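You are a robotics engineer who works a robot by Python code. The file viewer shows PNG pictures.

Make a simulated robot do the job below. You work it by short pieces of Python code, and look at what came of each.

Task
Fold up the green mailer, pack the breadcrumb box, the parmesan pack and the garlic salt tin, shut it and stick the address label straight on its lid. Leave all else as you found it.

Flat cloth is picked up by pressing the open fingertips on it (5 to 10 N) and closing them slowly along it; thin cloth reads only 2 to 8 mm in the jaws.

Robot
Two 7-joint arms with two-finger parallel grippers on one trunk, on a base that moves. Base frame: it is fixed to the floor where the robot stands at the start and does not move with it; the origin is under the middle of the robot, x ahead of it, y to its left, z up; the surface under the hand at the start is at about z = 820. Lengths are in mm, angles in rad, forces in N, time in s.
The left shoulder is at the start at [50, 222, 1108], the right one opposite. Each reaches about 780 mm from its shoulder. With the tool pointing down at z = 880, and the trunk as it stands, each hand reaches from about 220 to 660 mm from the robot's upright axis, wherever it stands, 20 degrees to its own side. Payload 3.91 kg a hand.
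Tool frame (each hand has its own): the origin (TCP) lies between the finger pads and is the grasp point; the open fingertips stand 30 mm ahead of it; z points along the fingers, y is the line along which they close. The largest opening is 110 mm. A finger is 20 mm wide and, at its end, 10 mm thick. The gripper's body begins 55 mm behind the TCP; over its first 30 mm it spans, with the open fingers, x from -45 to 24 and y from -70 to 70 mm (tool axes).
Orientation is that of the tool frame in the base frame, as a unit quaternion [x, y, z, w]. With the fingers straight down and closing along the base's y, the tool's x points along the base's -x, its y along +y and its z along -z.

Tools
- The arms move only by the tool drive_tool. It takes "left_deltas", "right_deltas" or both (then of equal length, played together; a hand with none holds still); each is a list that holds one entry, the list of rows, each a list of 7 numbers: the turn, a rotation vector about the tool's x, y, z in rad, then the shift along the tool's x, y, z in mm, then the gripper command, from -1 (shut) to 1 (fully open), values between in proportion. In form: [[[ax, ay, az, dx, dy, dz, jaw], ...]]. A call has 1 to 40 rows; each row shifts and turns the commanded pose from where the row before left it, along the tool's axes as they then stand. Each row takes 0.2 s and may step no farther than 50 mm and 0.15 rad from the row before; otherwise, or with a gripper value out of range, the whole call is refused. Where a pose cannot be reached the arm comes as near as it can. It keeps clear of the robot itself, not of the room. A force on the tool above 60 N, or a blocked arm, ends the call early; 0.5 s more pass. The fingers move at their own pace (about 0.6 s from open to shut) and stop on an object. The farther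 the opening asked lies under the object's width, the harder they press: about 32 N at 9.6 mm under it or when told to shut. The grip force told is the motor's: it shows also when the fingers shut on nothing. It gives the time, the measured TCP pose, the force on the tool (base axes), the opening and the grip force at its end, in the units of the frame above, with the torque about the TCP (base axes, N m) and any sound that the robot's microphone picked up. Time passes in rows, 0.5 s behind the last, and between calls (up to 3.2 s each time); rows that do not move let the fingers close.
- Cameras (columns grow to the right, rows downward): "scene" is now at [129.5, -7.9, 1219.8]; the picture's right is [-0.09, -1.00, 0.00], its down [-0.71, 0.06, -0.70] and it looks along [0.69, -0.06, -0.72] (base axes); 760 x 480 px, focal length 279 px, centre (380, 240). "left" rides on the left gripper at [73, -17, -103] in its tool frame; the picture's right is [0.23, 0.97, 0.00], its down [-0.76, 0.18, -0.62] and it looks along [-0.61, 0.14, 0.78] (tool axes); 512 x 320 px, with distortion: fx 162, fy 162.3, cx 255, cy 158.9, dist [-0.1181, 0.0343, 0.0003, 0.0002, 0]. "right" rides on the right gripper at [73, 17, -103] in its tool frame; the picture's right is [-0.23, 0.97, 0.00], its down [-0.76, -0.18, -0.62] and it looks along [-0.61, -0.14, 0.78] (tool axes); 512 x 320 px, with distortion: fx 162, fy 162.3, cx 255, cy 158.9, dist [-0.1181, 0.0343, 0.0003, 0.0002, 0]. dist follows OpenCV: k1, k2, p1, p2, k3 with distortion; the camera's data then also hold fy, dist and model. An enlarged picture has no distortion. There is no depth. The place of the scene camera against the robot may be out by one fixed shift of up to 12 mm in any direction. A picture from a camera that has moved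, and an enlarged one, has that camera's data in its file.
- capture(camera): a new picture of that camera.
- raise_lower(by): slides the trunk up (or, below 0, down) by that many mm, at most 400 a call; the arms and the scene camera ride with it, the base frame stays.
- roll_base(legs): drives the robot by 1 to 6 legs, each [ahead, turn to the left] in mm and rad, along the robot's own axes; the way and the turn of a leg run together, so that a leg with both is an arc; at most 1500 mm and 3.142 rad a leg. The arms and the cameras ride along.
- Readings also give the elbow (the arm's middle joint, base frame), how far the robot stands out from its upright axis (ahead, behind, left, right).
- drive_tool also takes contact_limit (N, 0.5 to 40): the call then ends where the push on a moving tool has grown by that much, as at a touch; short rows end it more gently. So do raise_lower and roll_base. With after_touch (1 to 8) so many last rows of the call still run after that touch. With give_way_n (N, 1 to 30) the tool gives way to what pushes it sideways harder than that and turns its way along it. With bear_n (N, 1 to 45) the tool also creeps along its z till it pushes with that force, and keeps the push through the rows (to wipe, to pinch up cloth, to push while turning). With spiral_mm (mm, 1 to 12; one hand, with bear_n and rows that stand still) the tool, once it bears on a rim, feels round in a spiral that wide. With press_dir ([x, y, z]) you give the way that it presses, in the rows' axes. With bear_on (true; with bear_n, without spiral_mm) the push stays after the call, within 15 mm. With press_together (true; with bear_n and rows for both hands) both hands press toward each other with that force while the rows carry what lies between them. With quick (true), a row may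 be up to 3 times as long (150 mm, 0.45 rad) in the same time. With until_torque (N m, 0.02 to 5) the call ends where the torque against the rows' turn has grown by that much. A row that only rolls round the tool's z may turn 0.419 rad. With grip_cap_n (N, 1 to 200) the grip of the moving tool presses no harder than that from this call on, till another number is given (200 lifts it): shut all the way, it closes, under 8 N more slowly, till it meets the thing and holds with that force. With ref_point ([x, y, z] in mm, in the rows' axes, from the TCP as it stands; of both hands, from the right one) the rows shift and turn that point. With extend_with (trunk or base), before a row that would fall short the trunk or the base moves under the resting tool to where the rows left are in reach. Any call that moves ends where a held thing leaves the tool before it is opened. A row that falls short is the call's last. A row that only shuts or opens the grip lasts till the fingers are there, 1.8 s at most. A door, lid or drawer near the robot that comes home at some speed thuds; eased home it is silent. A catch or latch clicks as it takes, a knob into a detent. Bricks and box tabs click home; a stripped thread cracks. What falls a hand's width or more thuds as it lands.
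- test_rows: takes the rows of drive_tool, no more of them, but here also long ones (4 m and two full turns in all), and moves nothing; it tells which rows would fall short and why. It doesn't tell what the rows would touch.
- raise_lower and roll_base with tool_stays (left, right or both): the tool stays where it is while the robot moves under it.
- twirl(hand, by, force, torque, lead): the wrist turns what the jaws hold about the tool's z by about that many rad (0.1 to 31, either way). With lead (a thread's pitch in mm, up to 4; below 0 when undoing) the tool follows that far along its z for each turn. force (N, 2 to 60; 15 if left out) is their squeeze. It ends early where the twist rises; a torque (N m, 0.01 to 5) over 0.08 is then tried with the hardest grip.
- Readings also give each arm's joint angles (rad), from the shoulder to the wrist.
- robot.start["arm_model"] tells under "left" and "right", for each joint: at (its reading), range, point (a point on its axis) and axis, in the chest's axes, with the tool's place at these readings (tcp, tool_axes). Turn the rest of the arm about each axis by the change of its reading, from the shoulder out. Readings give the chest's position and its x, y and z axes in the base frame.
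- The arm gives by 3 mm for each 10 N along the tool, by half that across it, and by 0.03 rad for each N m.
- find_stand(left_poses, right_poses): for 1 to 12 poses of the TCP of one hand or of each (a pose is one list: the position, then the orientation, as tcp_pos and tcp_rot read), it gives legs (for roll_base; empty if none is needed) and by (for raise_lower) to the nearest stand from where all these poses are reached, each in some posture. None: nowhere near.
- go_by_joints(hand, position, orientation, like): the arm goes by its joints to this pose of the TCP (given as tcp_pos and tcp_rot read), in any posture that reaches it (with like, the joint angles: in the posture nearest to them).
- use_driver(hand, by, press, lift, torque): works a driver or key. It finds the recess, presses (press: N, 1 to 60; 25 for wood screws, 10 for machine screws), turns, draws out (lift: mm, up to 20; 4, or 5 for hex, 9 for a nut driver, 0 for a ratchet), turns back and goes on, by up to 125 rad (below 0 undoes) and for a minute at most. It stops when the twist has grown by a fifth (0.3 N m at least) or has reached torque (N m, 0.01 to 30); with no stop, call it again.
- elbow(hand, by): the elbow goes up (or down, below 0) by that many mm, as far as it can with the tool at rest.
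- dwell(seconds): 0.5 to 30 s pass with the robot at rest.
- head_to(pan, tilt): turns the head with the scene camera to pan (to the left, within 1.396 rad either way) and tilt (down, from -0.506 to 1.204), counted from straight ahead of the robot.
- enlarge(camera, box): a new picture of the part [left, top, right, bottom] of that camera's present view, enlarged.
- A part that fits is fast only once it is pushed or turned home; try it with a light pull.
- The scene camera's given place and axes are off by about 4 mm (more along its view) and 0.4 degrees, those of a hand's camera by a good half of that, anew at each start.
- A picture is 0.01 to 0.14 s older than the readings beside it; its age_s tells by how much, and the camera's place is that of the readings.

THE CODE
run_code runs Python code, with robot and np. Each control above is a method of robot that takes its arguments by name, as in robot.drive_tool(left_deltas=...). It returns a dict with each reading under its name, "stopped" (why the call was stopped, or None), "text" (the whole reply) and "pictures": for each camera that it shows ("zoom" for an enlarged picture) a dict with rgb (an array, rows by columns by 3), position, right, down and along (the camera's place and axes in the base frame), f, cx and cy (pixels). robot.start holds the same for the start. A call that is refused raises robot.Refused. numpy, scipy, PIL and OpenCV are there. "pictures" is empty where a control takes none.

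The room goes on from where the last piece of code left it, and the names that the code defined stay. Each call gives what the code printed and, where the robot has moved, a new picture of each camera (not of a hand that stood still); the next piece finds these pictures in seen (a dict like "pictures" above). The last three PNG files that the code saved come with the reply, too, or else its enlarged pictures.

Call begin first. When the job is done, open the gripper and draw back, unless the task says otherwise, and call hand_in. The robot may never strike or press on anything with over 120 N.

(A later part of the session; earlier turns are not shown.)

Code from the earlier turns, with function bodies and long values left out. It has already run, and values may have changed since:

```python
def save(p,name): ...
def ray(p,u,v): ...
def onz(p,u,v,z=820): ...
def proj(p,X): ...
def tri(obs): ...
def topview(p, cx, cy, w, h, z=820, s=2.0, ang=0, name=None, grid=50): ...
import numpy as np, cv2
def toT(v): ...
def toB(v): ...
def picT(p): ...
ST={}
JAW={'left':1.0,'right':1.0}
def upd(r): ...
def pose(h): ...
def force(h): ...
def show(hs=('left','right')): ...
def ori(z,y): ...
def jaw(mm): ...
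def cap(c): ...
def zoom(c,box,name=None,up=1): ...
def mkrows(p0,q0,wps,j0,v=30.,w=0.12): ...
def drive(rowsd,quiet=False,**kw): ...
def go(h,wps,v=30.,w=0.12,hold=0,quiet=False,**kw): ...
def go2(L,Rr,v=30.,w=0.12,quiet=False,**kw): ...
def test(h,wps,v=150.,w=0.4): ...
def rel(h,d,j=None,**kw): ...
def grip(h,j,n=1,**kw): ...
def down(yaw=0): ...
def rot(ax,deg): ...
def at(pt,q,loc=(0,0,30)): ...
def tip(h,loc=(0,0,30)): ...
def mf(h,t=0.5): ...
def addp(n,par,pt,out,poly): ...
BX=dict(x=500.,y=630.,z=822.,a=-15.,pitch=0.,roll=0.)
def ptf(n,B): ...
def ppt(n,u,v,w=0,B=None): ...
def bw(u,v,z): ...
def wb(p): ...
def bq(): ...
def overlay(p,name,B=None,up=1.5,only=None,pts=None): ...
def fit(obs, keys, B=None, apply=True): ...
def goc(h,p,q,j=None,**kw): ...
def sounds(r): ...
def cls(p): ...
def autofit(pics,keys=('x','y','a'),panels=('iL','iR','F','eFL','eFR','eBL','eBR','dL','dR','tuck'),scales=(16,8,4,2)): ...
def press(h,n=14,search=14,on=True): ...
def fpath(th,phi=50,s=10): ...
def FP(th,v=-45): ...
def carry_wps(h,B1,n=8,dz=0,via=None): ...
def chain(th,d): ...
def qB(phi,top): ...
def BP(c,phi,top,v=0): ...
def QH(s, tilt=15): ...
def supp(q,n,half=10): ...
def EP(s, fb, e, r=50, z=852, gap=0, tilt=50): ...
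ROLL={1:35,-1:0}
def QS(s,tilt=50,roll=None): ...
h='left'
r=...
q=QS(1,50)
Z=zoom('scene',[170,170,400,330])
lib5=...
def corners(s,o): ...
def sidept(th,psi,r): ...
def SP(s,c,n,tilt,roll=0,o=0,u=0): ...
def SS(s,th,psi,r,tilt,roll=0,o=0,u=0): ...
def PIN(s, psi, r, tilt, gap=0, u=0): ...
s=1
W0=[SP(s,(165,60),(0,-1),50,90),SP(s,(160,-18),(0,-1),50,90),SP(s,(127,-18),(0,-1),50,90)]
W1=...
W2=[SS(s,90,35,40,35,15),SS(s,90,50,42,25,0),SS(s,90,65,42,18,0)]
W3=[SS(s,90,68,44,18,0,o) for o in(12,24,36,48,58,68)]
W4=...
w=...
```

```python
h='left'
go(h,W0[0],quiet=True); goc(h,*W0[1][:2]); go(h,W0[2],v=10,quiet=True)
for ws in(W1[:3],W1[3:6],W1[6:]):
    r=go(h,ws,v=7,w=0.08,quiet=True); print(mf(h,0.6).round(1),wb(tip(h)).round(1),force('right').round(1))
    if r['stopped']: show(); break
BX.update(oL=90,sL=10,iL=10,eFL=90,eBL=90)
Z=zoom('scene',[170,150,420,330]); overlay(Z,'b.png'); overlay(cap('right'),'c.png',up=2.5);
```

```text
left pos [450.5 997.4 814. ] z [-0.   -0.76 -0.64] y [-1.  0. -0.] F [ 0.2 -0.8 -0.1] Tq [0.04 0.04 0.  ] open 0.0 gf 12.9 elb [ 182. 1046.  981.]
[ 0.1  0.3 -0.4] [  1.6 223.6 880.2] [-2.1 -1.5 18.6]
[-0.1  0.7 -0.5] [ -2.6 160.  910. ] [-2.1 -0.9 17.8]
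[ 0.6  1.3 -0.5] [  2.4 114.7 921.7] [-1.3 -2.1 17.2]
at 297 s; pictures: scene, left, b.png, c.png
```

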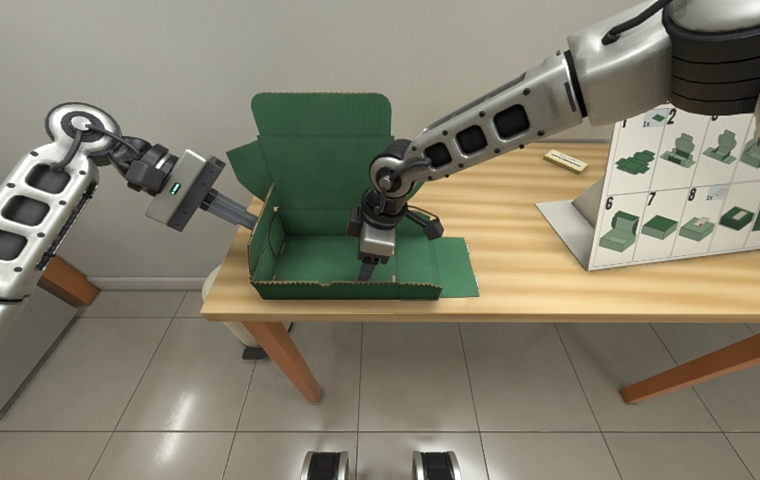

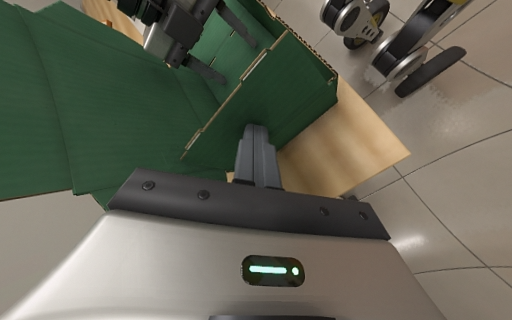

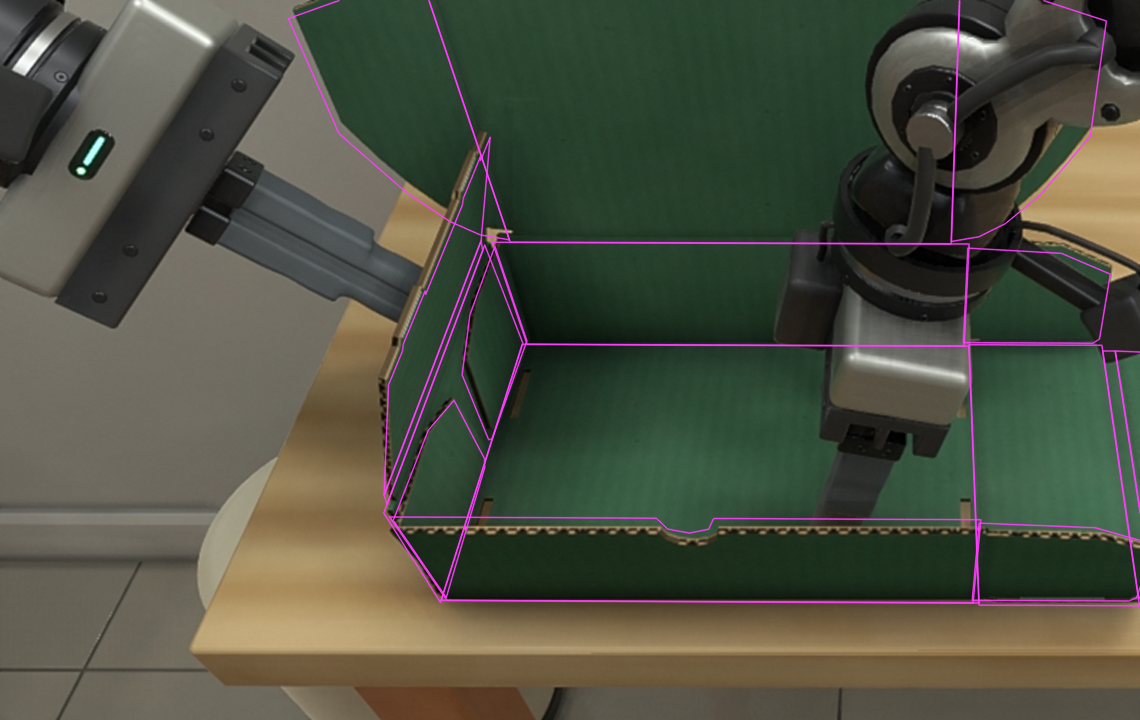

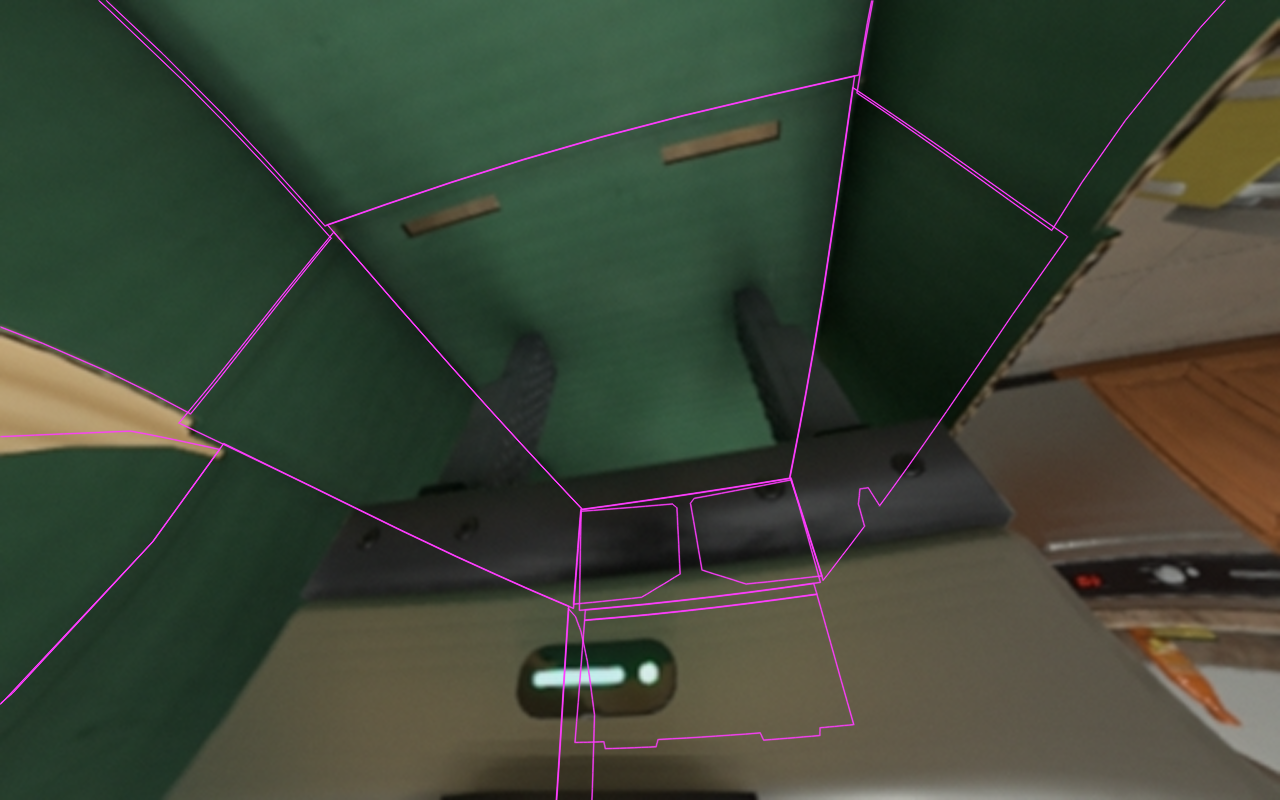

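```python
r=go(h,W2,v=6,w=0.08,quiet=True); print(mf(h,0.6).round(1),wb(tip(h)).round(1),force('right').round(1))
r=go(h,[w+(2,) for w in W3],quiet=True); print(mf(h,0.6).round(1),wb(tip(h)).round(1),ST['left_opening'])
r=go(h,[W4[0]+(4,)],quiet=True); print(mf(h,0.6).round(1),wb(tip(h)).round(1),ST['left_opening'])
BX.update(oL=90,sL=40,iL=40,F=82)
Z=zoom('scene',[170,150,420,330]); overlay(Z,'b.png'); overlay(cap('left'),'c.png',up=2.5);
```

```text
[2.4 1.9 1.7] [  1.2  85.2 913.9] [-2.1 -1.7 18.4]
[-0.3 -0.5  3.2] [-8.000e-01  1.081e+02  8.998e+02] 68.1
[-0.8  2.1  1.9] [ -1.5  97.3 893.1] 64.5
at 305 s; pictures: scene, left, b.png, c.png
```

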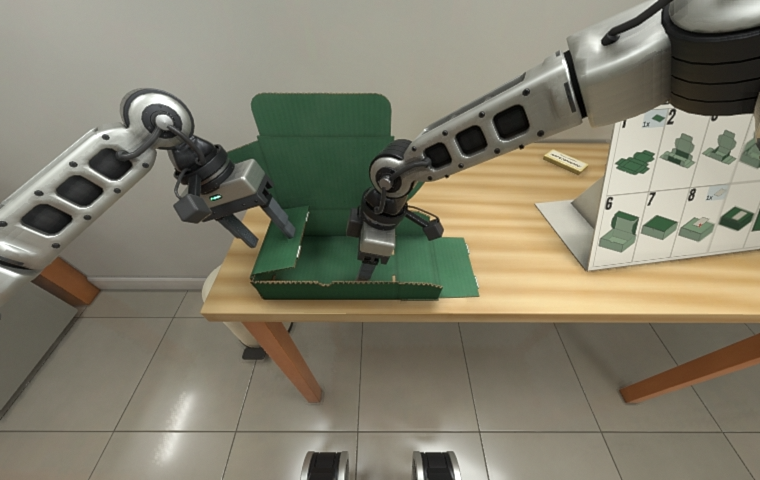

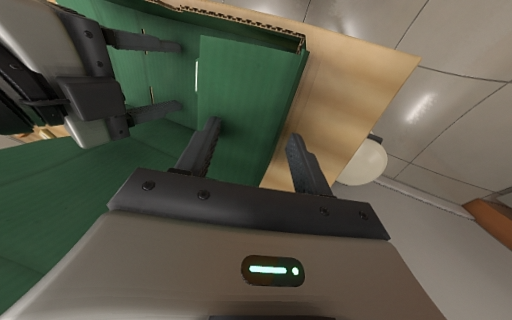

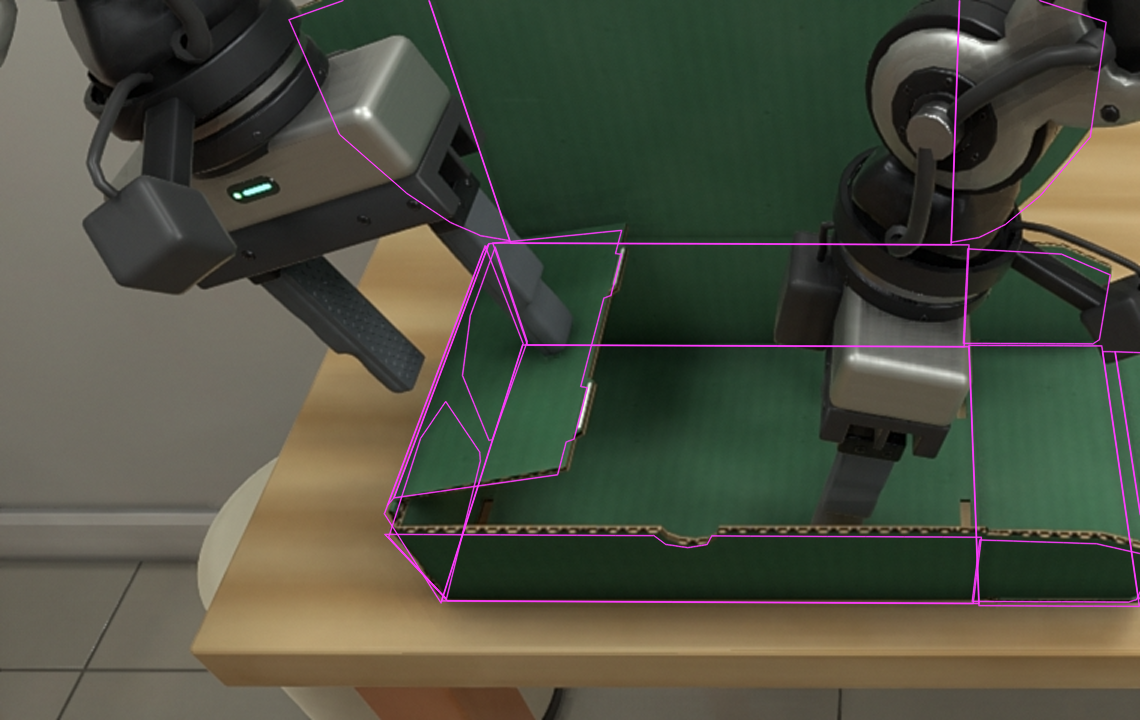

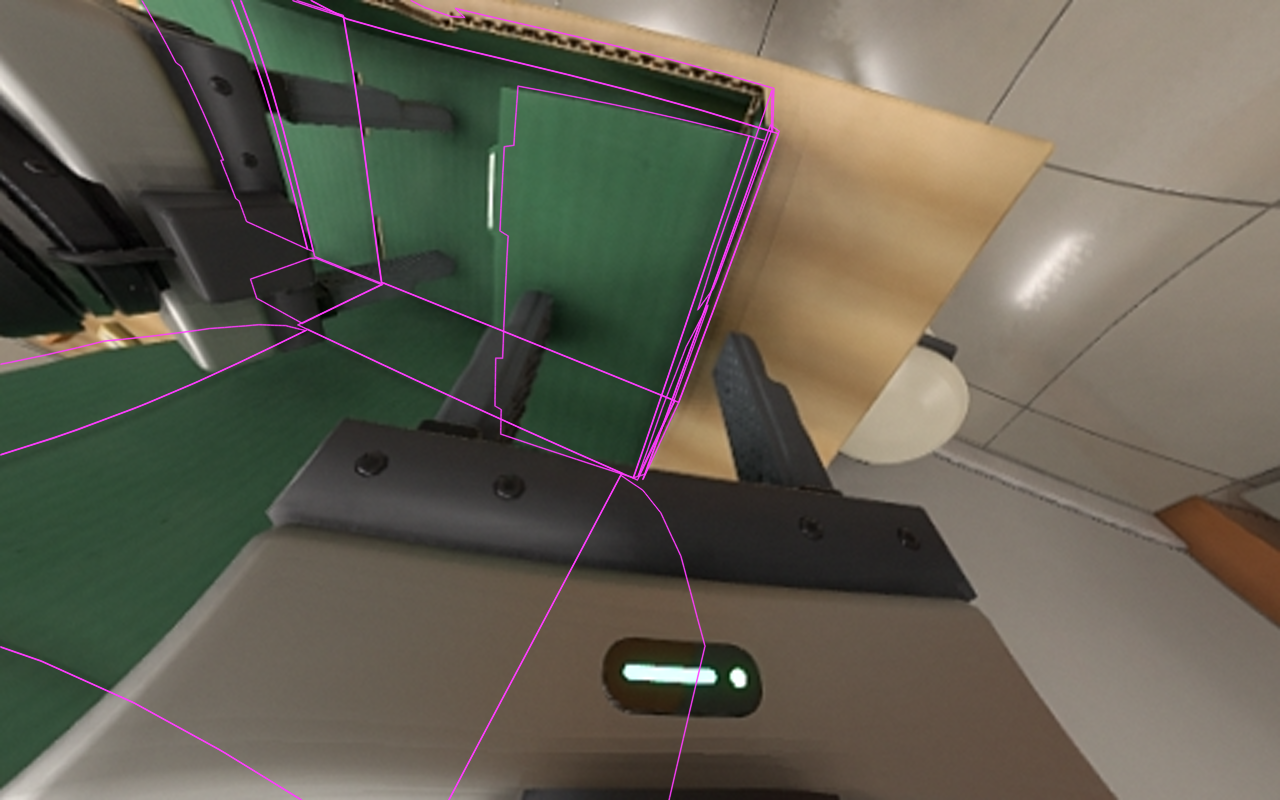

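```python
BX.update(y=690.5,F=84)
for ws in([PIN(s,95,48,20,3),PIN(s,110,50,20,0)],[PIN(s,122,50,15),PIN(s,132,50,10)],[PIN(s,141,50,5),PIN(s,150,50,0)]):
    r=go(h,[w+(4,) for w in ws],quiet=True); print(mf(h,0.6).round(1),wb(tip(h)).round(1),ST['left_opening'],ST['left_finger_force'],force('right').round(1))
    if r['stopped']: show(); break
BX.update(oL=90,sL=75,iL=75)
Z=zoom('scene',[170,150,420,330]); overlay(Z,'b.png'); overlay(cap('left'),'c.png',up=2.5);
```

```text
[0.6 2.1 2.5] [  2.   91.8 870.5] 58.3 1.2 [-1.3 -2.7 17.1]
[0.7 6.8 5. ] [-4.000e-01  9.540e+01  8.568e+02] 47.2 4.2 [-1.2 -2.3 18. ]
[1.2 6.9 5.4] [7.000e-01 1.009e+02 8.497e+02] 35.3 4.8 [-0.8 -1.9 18.4]
at 312 s; pictures: scene, left, b.png, c.png
```

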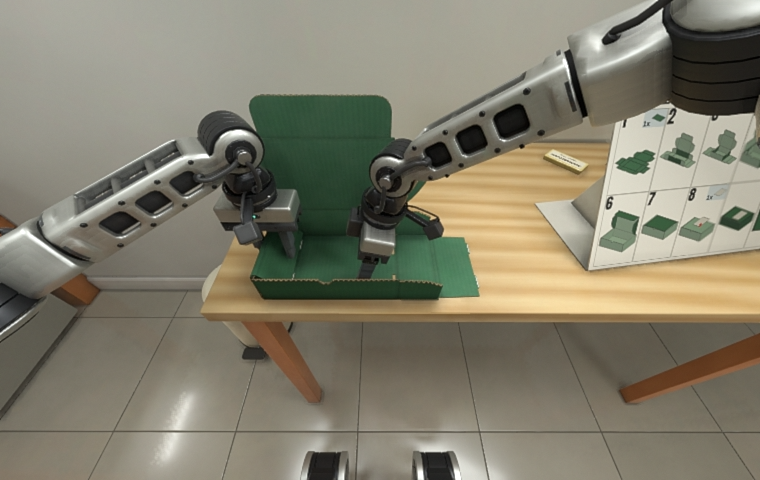

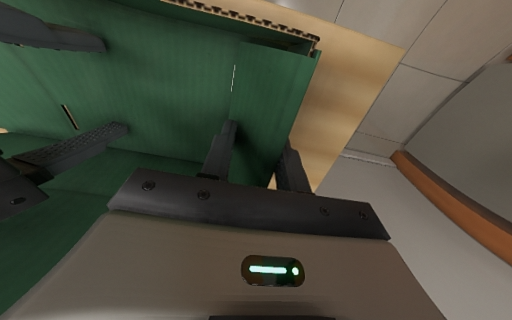

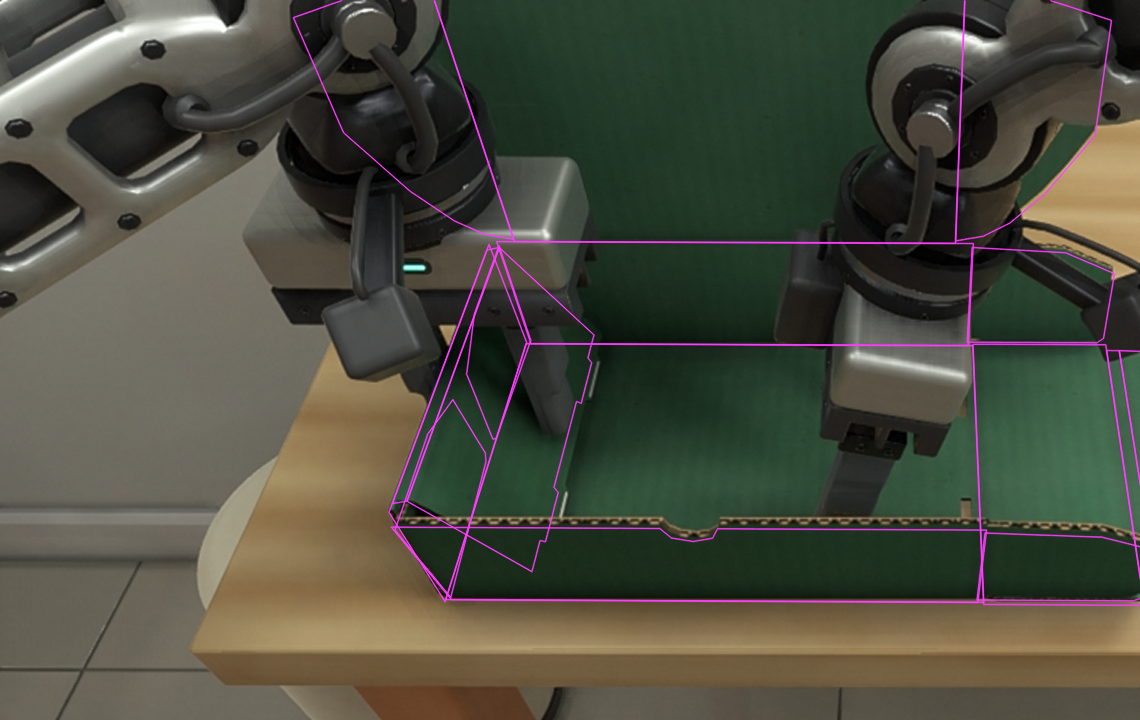

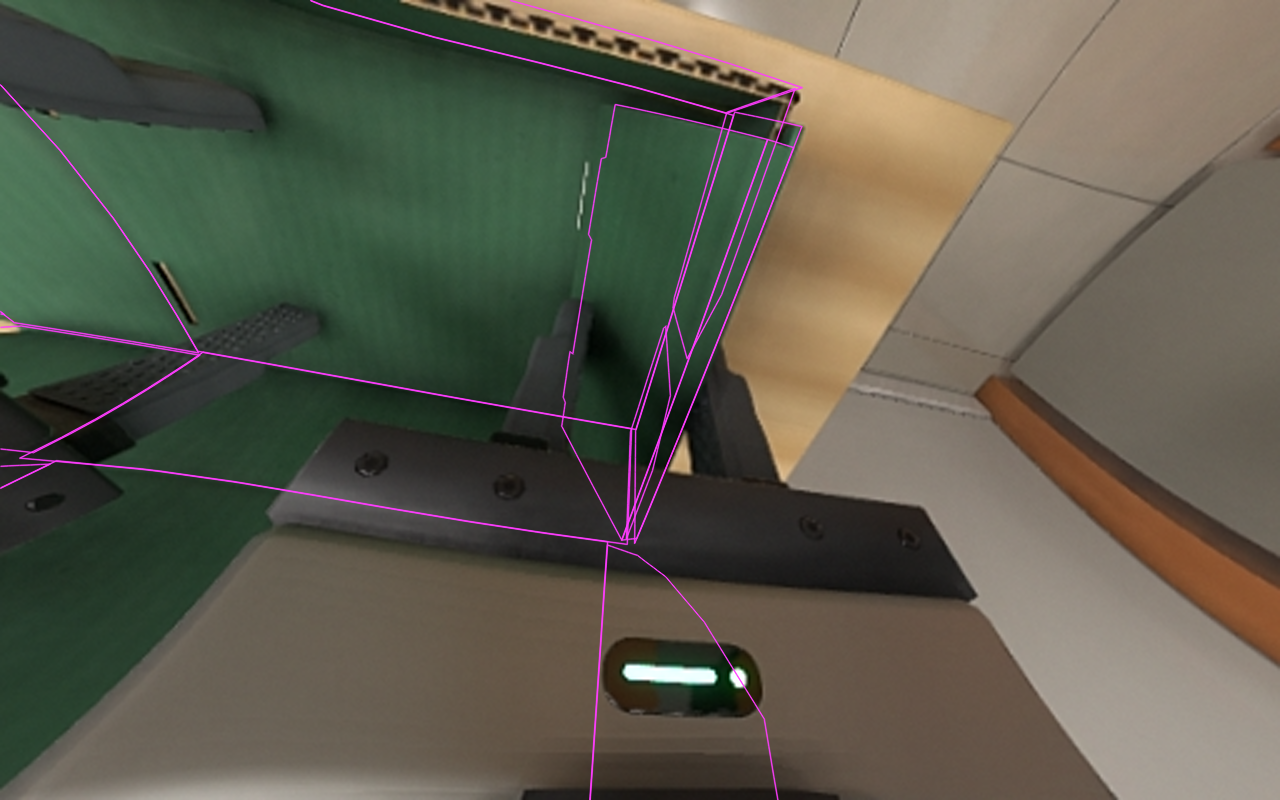

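```python
def shift(w,d): return (w[0]+bq().apply(d),)+tuple(w[1:])
for ws in([PIN(s,158,51,0,0),PIN(s,165,51,0,0)],[PIN(s,172,51,0,0)],[PIN(s,180,51,0,0)]):
    r=go(h,[shift(w,[0,1,0])+(4,) for w in ws],quiet=True,grip_cap_n=25); print(mf(h,0.6).round(1),wb(tip(h)).round(1),ST['left_opening'],ST['left_finger_force'],force('right').round(1))
    if r['stopped']: show(); break
BX.update(oL=90,sL=90,iL=90,F=86)
Z=zoom('scene',[170,150,420,330],'b.png',1.5); zoom('left',[150,0,400,156],'c.png',2);
```

```text
[0.6 3.9 7.1] [-4.000e-01  1.058e+02  8.429e+02] 24.3 4.8 [-1.2 -2.2 17.6]
[ 1.1  0.6 11.7] [-1.000e-01  1.079e+02  8.436e+02] 21.1 15.7 [-0.9 -1.  16.6]
[ 0.3 -5.2 16.1] [  0.  107.8 841.9] 19.6 20.5 [-0.9 -2.5 18.7]
at 318 s; pictures: scene, left, b.png, c.png
```

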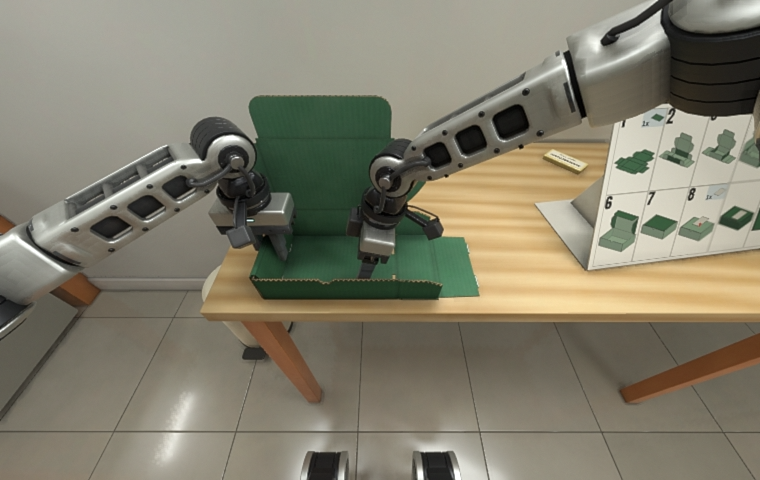

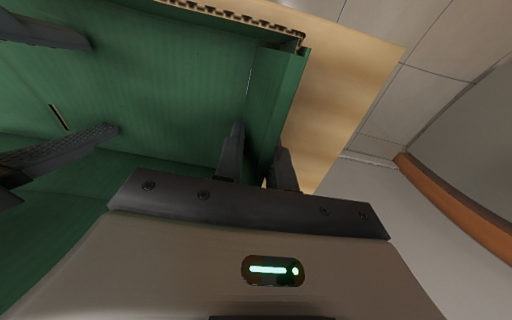

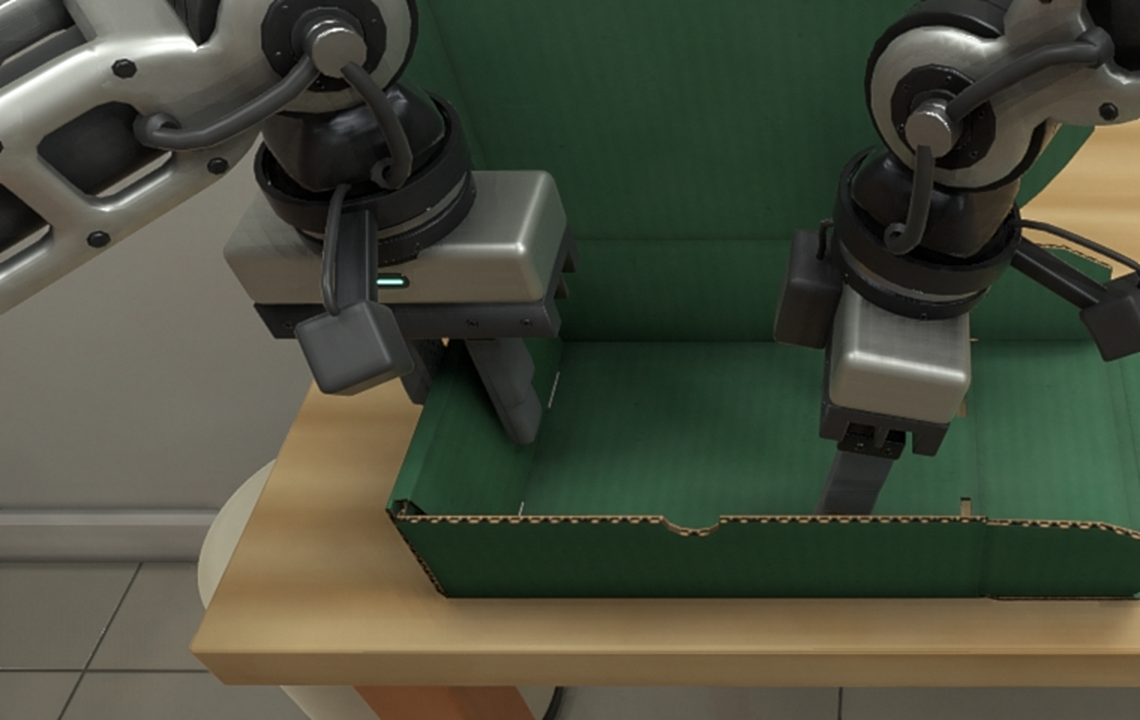

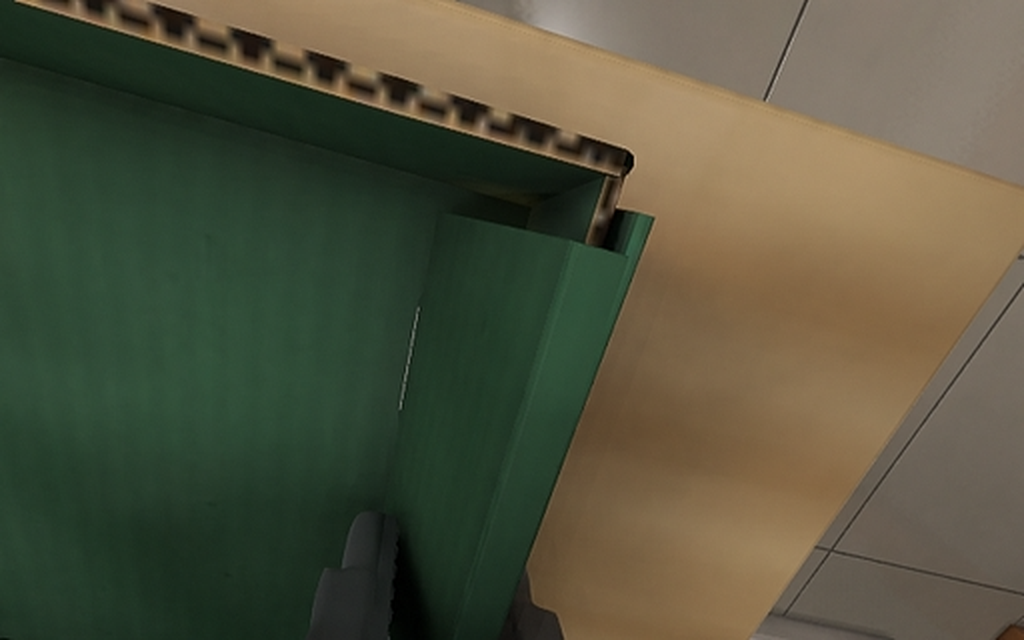

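```python
def nudge(h,d,j=None,n=2,**kw):
    p,q=pose(h); dd=q.inv().apply(bq().apply(d))/n
    return drive({h:[[0,0,0,*map(float,dd),JAW[h] if j is None else j]]*n+[[0,0,0,0,0,0,JAW[h] if j is None else j]]*2},quiet=True,**kw)
for i in range(4):
    nudge(h,[0,0,1.7]); print(force(h).round(1),wb(tip(h)).round(1),ST['left_opening'],ST['left_finger_force'],force('right').round(1))
    if force(h)[2]<-2 or ST['left_opening']<12: break
Z=zoom('scene',[170,150,420,330],'b.png',1.5); zoom('left',[150,0,400,156],'c.png',2);
```

```text
[ 0.5 -5.4 14.1] [ -0.  107.9 841.9] 19.3 19.5 [-1.2 -2.1 18.6]
[-1.6 -4.5  9.8] [1.000e-01 1.089e+02 8.417e+02] 17.9 21.9 [-1.3 -2.4 16.8]
[ 0.6 -4.6 10.4] [1.000e-01 1.093e+02 8.417e+02] 17.4 19.9 [-1.1 -2.  16.5]
[-0.6 -5.6  7.6] [1.000e-01 1.105e+02 8.427e+02] 16.3 16.3 [-2.  -1.8 17. ]
at 323 s; pictures: scene, left, b.png, c.png
```

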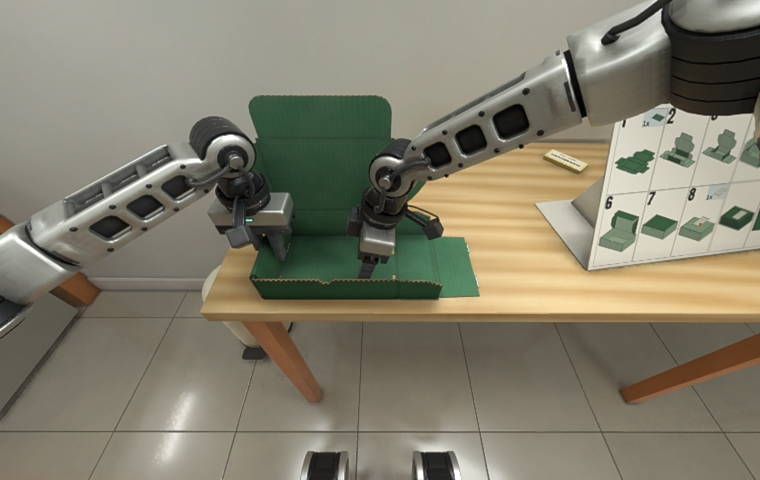

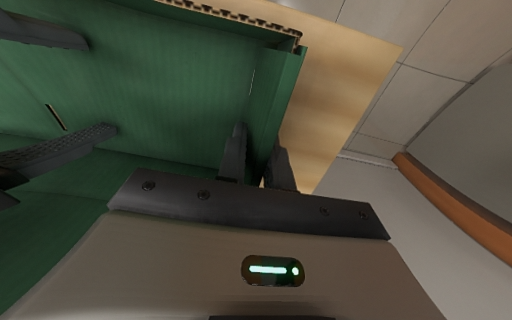

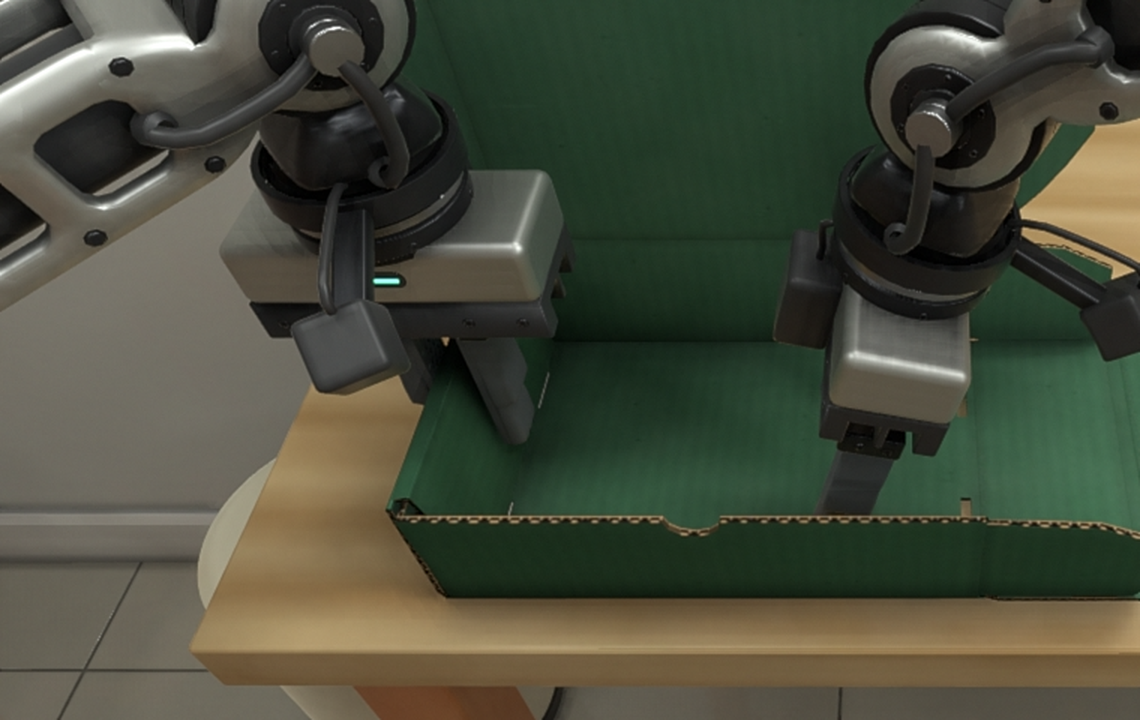

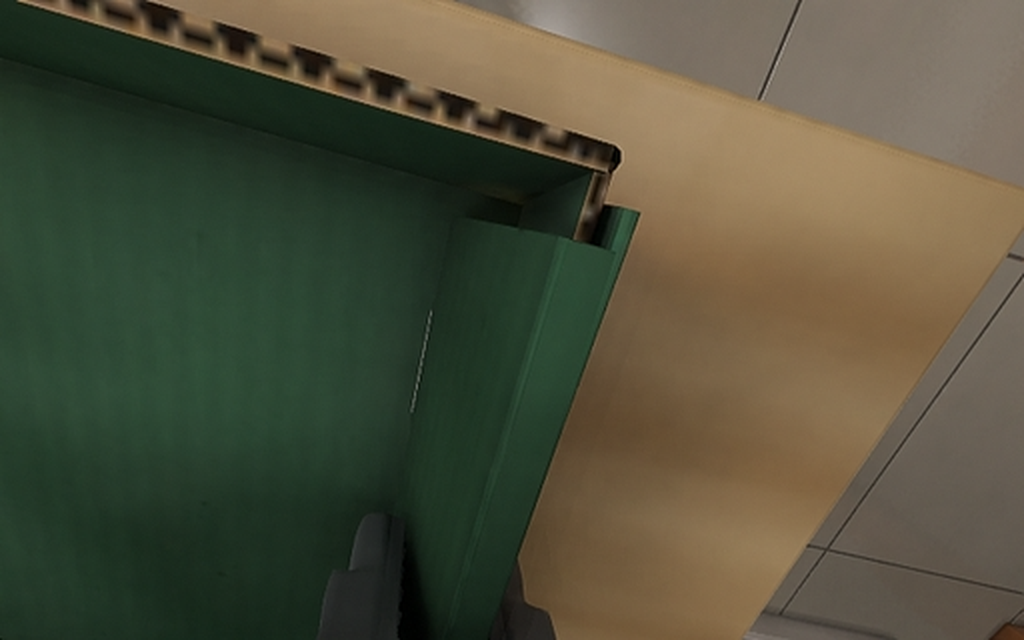

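```python
for i in range(4):
    nudge(h,[0,0,1.2],j=jaw(4)); print(force(h).round(1),wb(tip(h)).round(1),ST['left_opening'],ST['left_finger_force'],force('right').round(1))
    if force(h)[2]<-2 or ST['left_opening']<11: break
Z=zoom('scene',[170,150,420,330],'b.png',1.5); zoom('left',[150,0,400,156],'c.png',2);
```

```text
[-0.8  0.4  6.4] [-2.000e-01  1.141e+02  8.428e+02] 9.6 19.3 [-2.  -3.2 17.6]
at 324 s; pictures: scene, left, b.png, c.png
```

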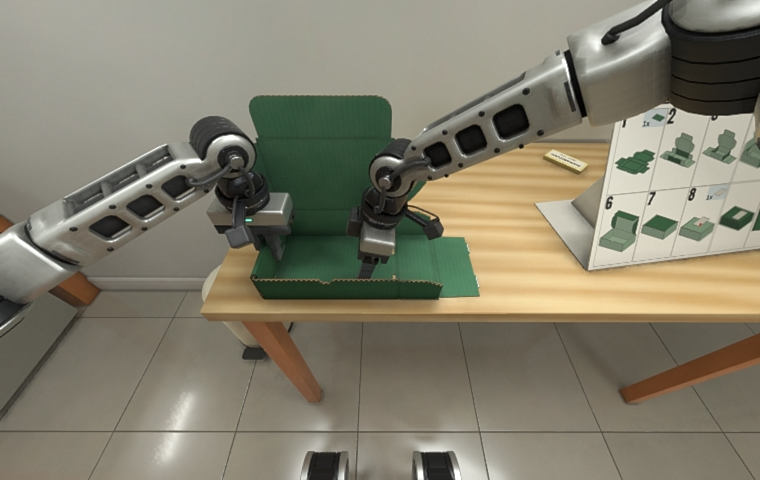

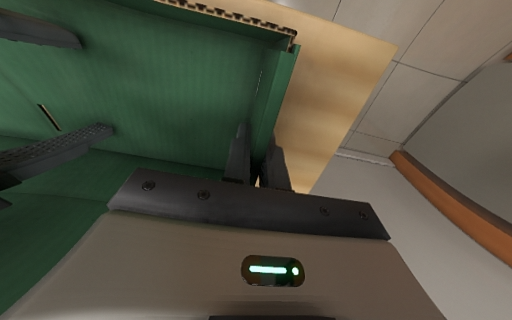

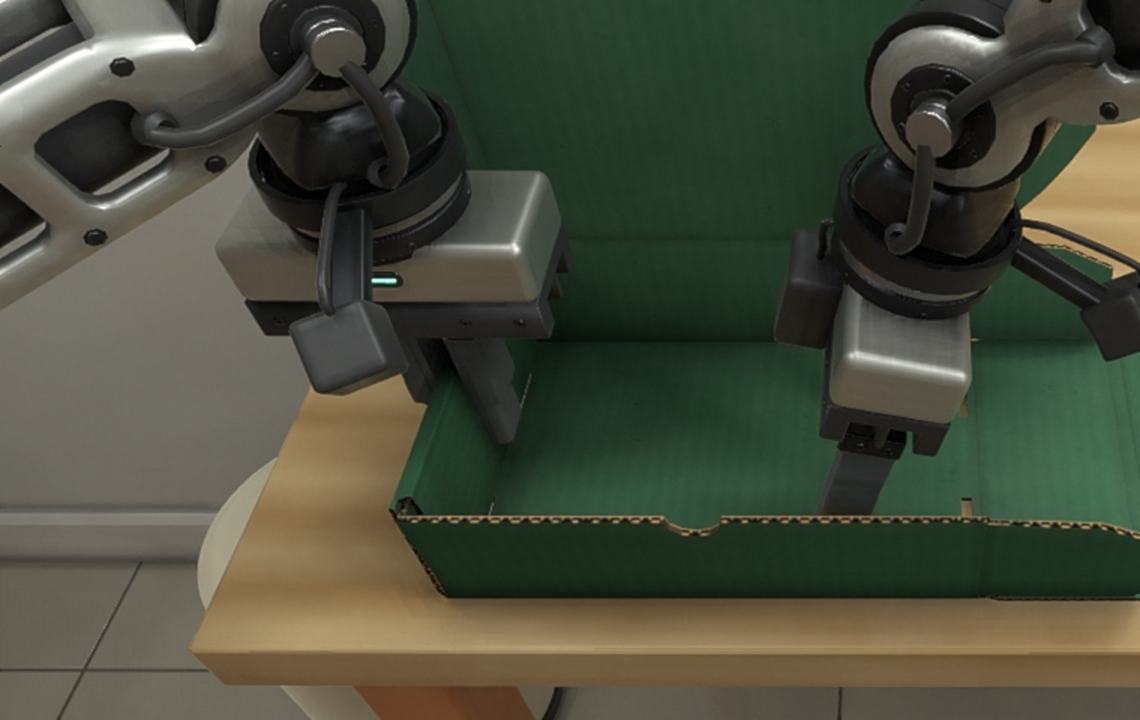

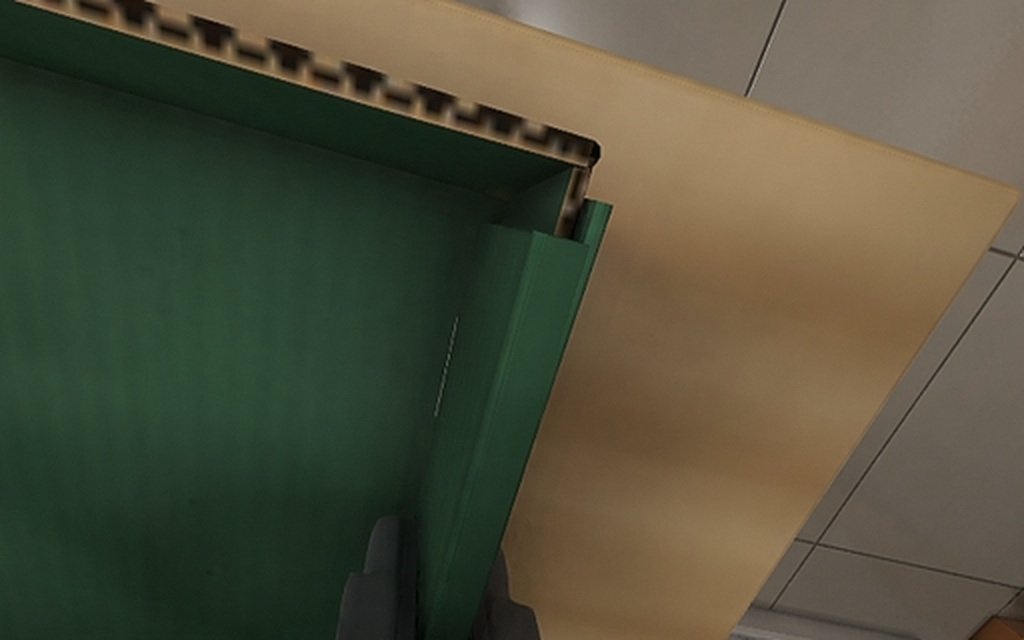

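```python
r=nudge(h,[0,0,0],j=-1.0,grip_cap_n=30); print(r['text'])
zoom('left',[220,50,300,100],'c.png',2); zoom('scene',[245,230,305,290],'b.png',1.5);
```

```text
t: 324.7
left_tcp_pos: [639.9, 663.9, 872.7]
left_tcp_rot: [0.131, 0.991, 0.004, 0.001]
left_wrist_force: [-0.8, 0.6, 6.3]
left_mean force: [-0.27, 0.92, 6.03]
left_wrist_torque: [-0.07, 0.06, 0.16]
left_opening: 8.8
left_finger_force: 17.4
left_joint angles: [0.935, 0.71, -0.995, 1.775, -2.016, 1.78, -2.271]
left_elbow: [504.1, 911.5, 1013.7]
right_tcp_pos: [592.7, 500.1, 853.2]
right_tcp_rot: [-0.603, 0.787, 0.079, 0.105]
right_wrist_force: [-2.5, -1.8, 18.3]
right_mean force: [-2.65, -1.97, 17.66]
right_still pressing with: 18
right_wrist_torque: [-0.06, 0.2, -0.06]
right_opening: 70.0
right_finger_force: 0.2
right_joint angles: [1.833, 0.084, -2.295, 1.536, -1.07, 0.667, 2.709]
right_elbow: [435.1, 271.3, 1208.1]
left joints allow a turn about the tool's z of: [0.698, -5.411]
trunk travel left (down, up): [-386.0, 96.0]
robot x, y, heading: [165.0, 581.5, -0.257]
stands out: [492.0, 293.0, 476.0, 297.0]
chest position: [162.3, 582.5, 1144.2]
chest axes: [[0.9679, -0.2512, 0.0019], [0.2512, 0.9679, 0.0004], [-0.002, 0.0001, 1.0]]
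head pan, tilt: [0.0, 0.852]
at 325 s; pictures: scene, c.png, b.png
```

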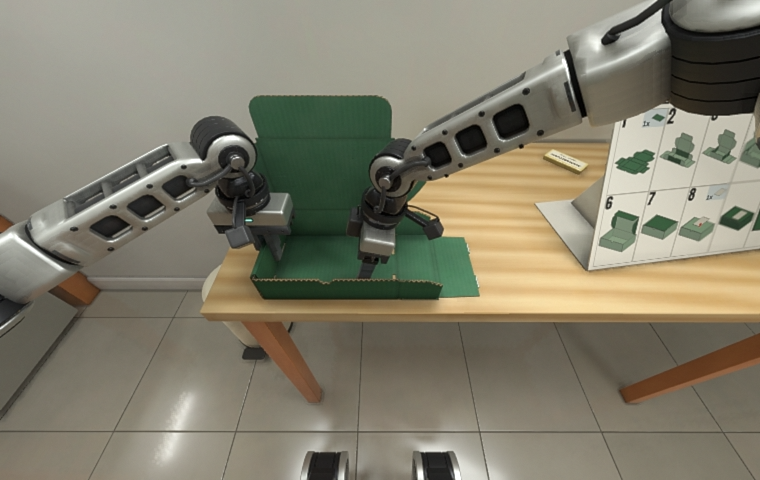

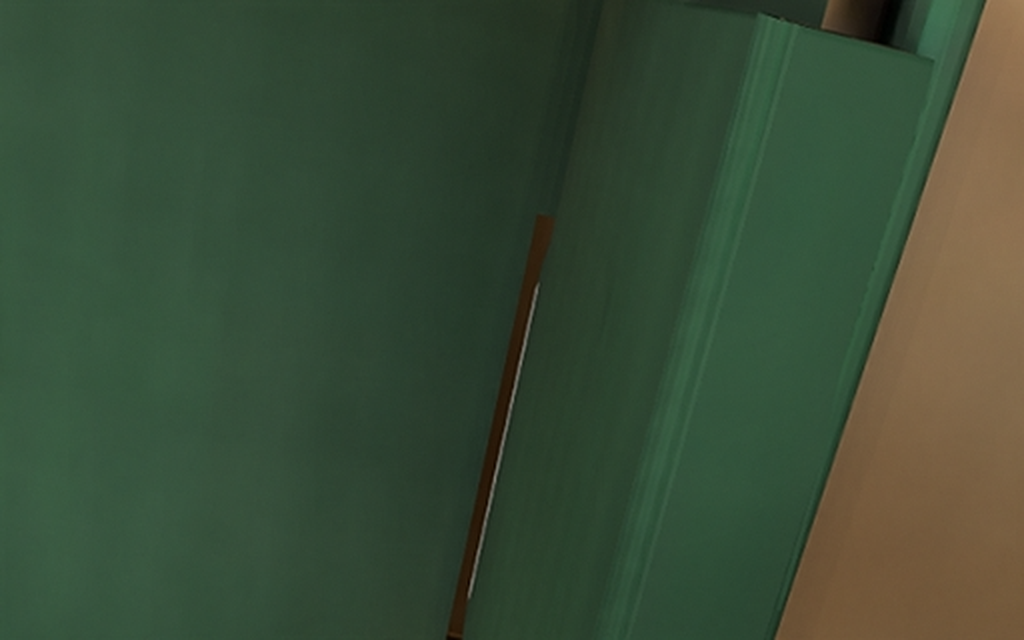

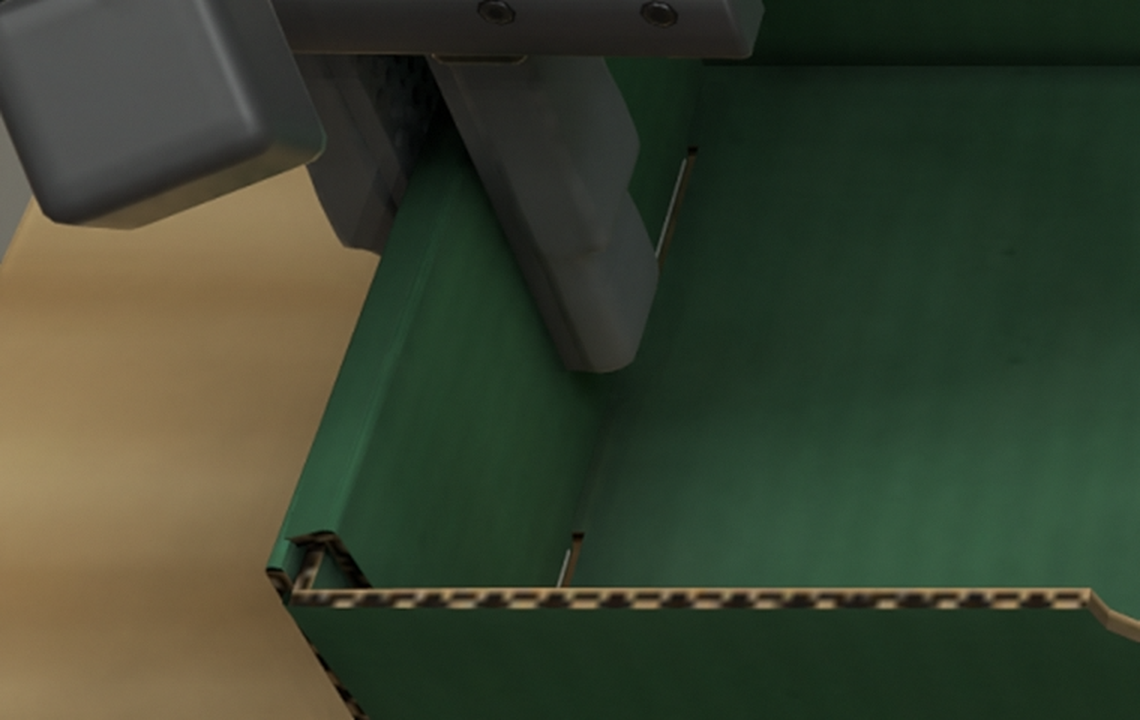

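```python
for i in range(2):
    r=nudge(h,[0,0,-1.5]); print(force(h).round(1),wb(tip(h)).round(1),ST['left_opening'],ST['left_finger_force'])
zoom('scene',[245,230,305,290],'a.png',1.2)
r=nudge(h,[0,0,2],j=jaw(14)); print(force(h).round(1),wb(tip(h)).round(1),ST['left_opening'],ST['left_finger_force'])
r=nudge(h,[0,0,2],j=jaw(22)); print(force(h).round(1),wb(tip(h)).round(1),ST['left_opening'],ST['left_finger_force'])
zoom('left',[200,20,320,150],'c.png',2); zoom('scene',[245,230,305,290],'b.png',1.2);
```

```text
[1.8 1.2 7.8] [-3.000e-01  1.145e+02  8.427e+02] 8.8 17.4
[1.3 2.1 9.6] [-2.000e-01  1.145e+02  8.427e+02] 8.8 17.6
[-0.2  0.6 -0.3] [ -1.4 114.9 840.9] 13.6 0.2
[-0.5 -0.3  0.1] [1.000e-01 1.147e+02 8.428e+02] 21.7 0.0
at 330 s; pictures: scene, left, a.png, c.png, b.png
```

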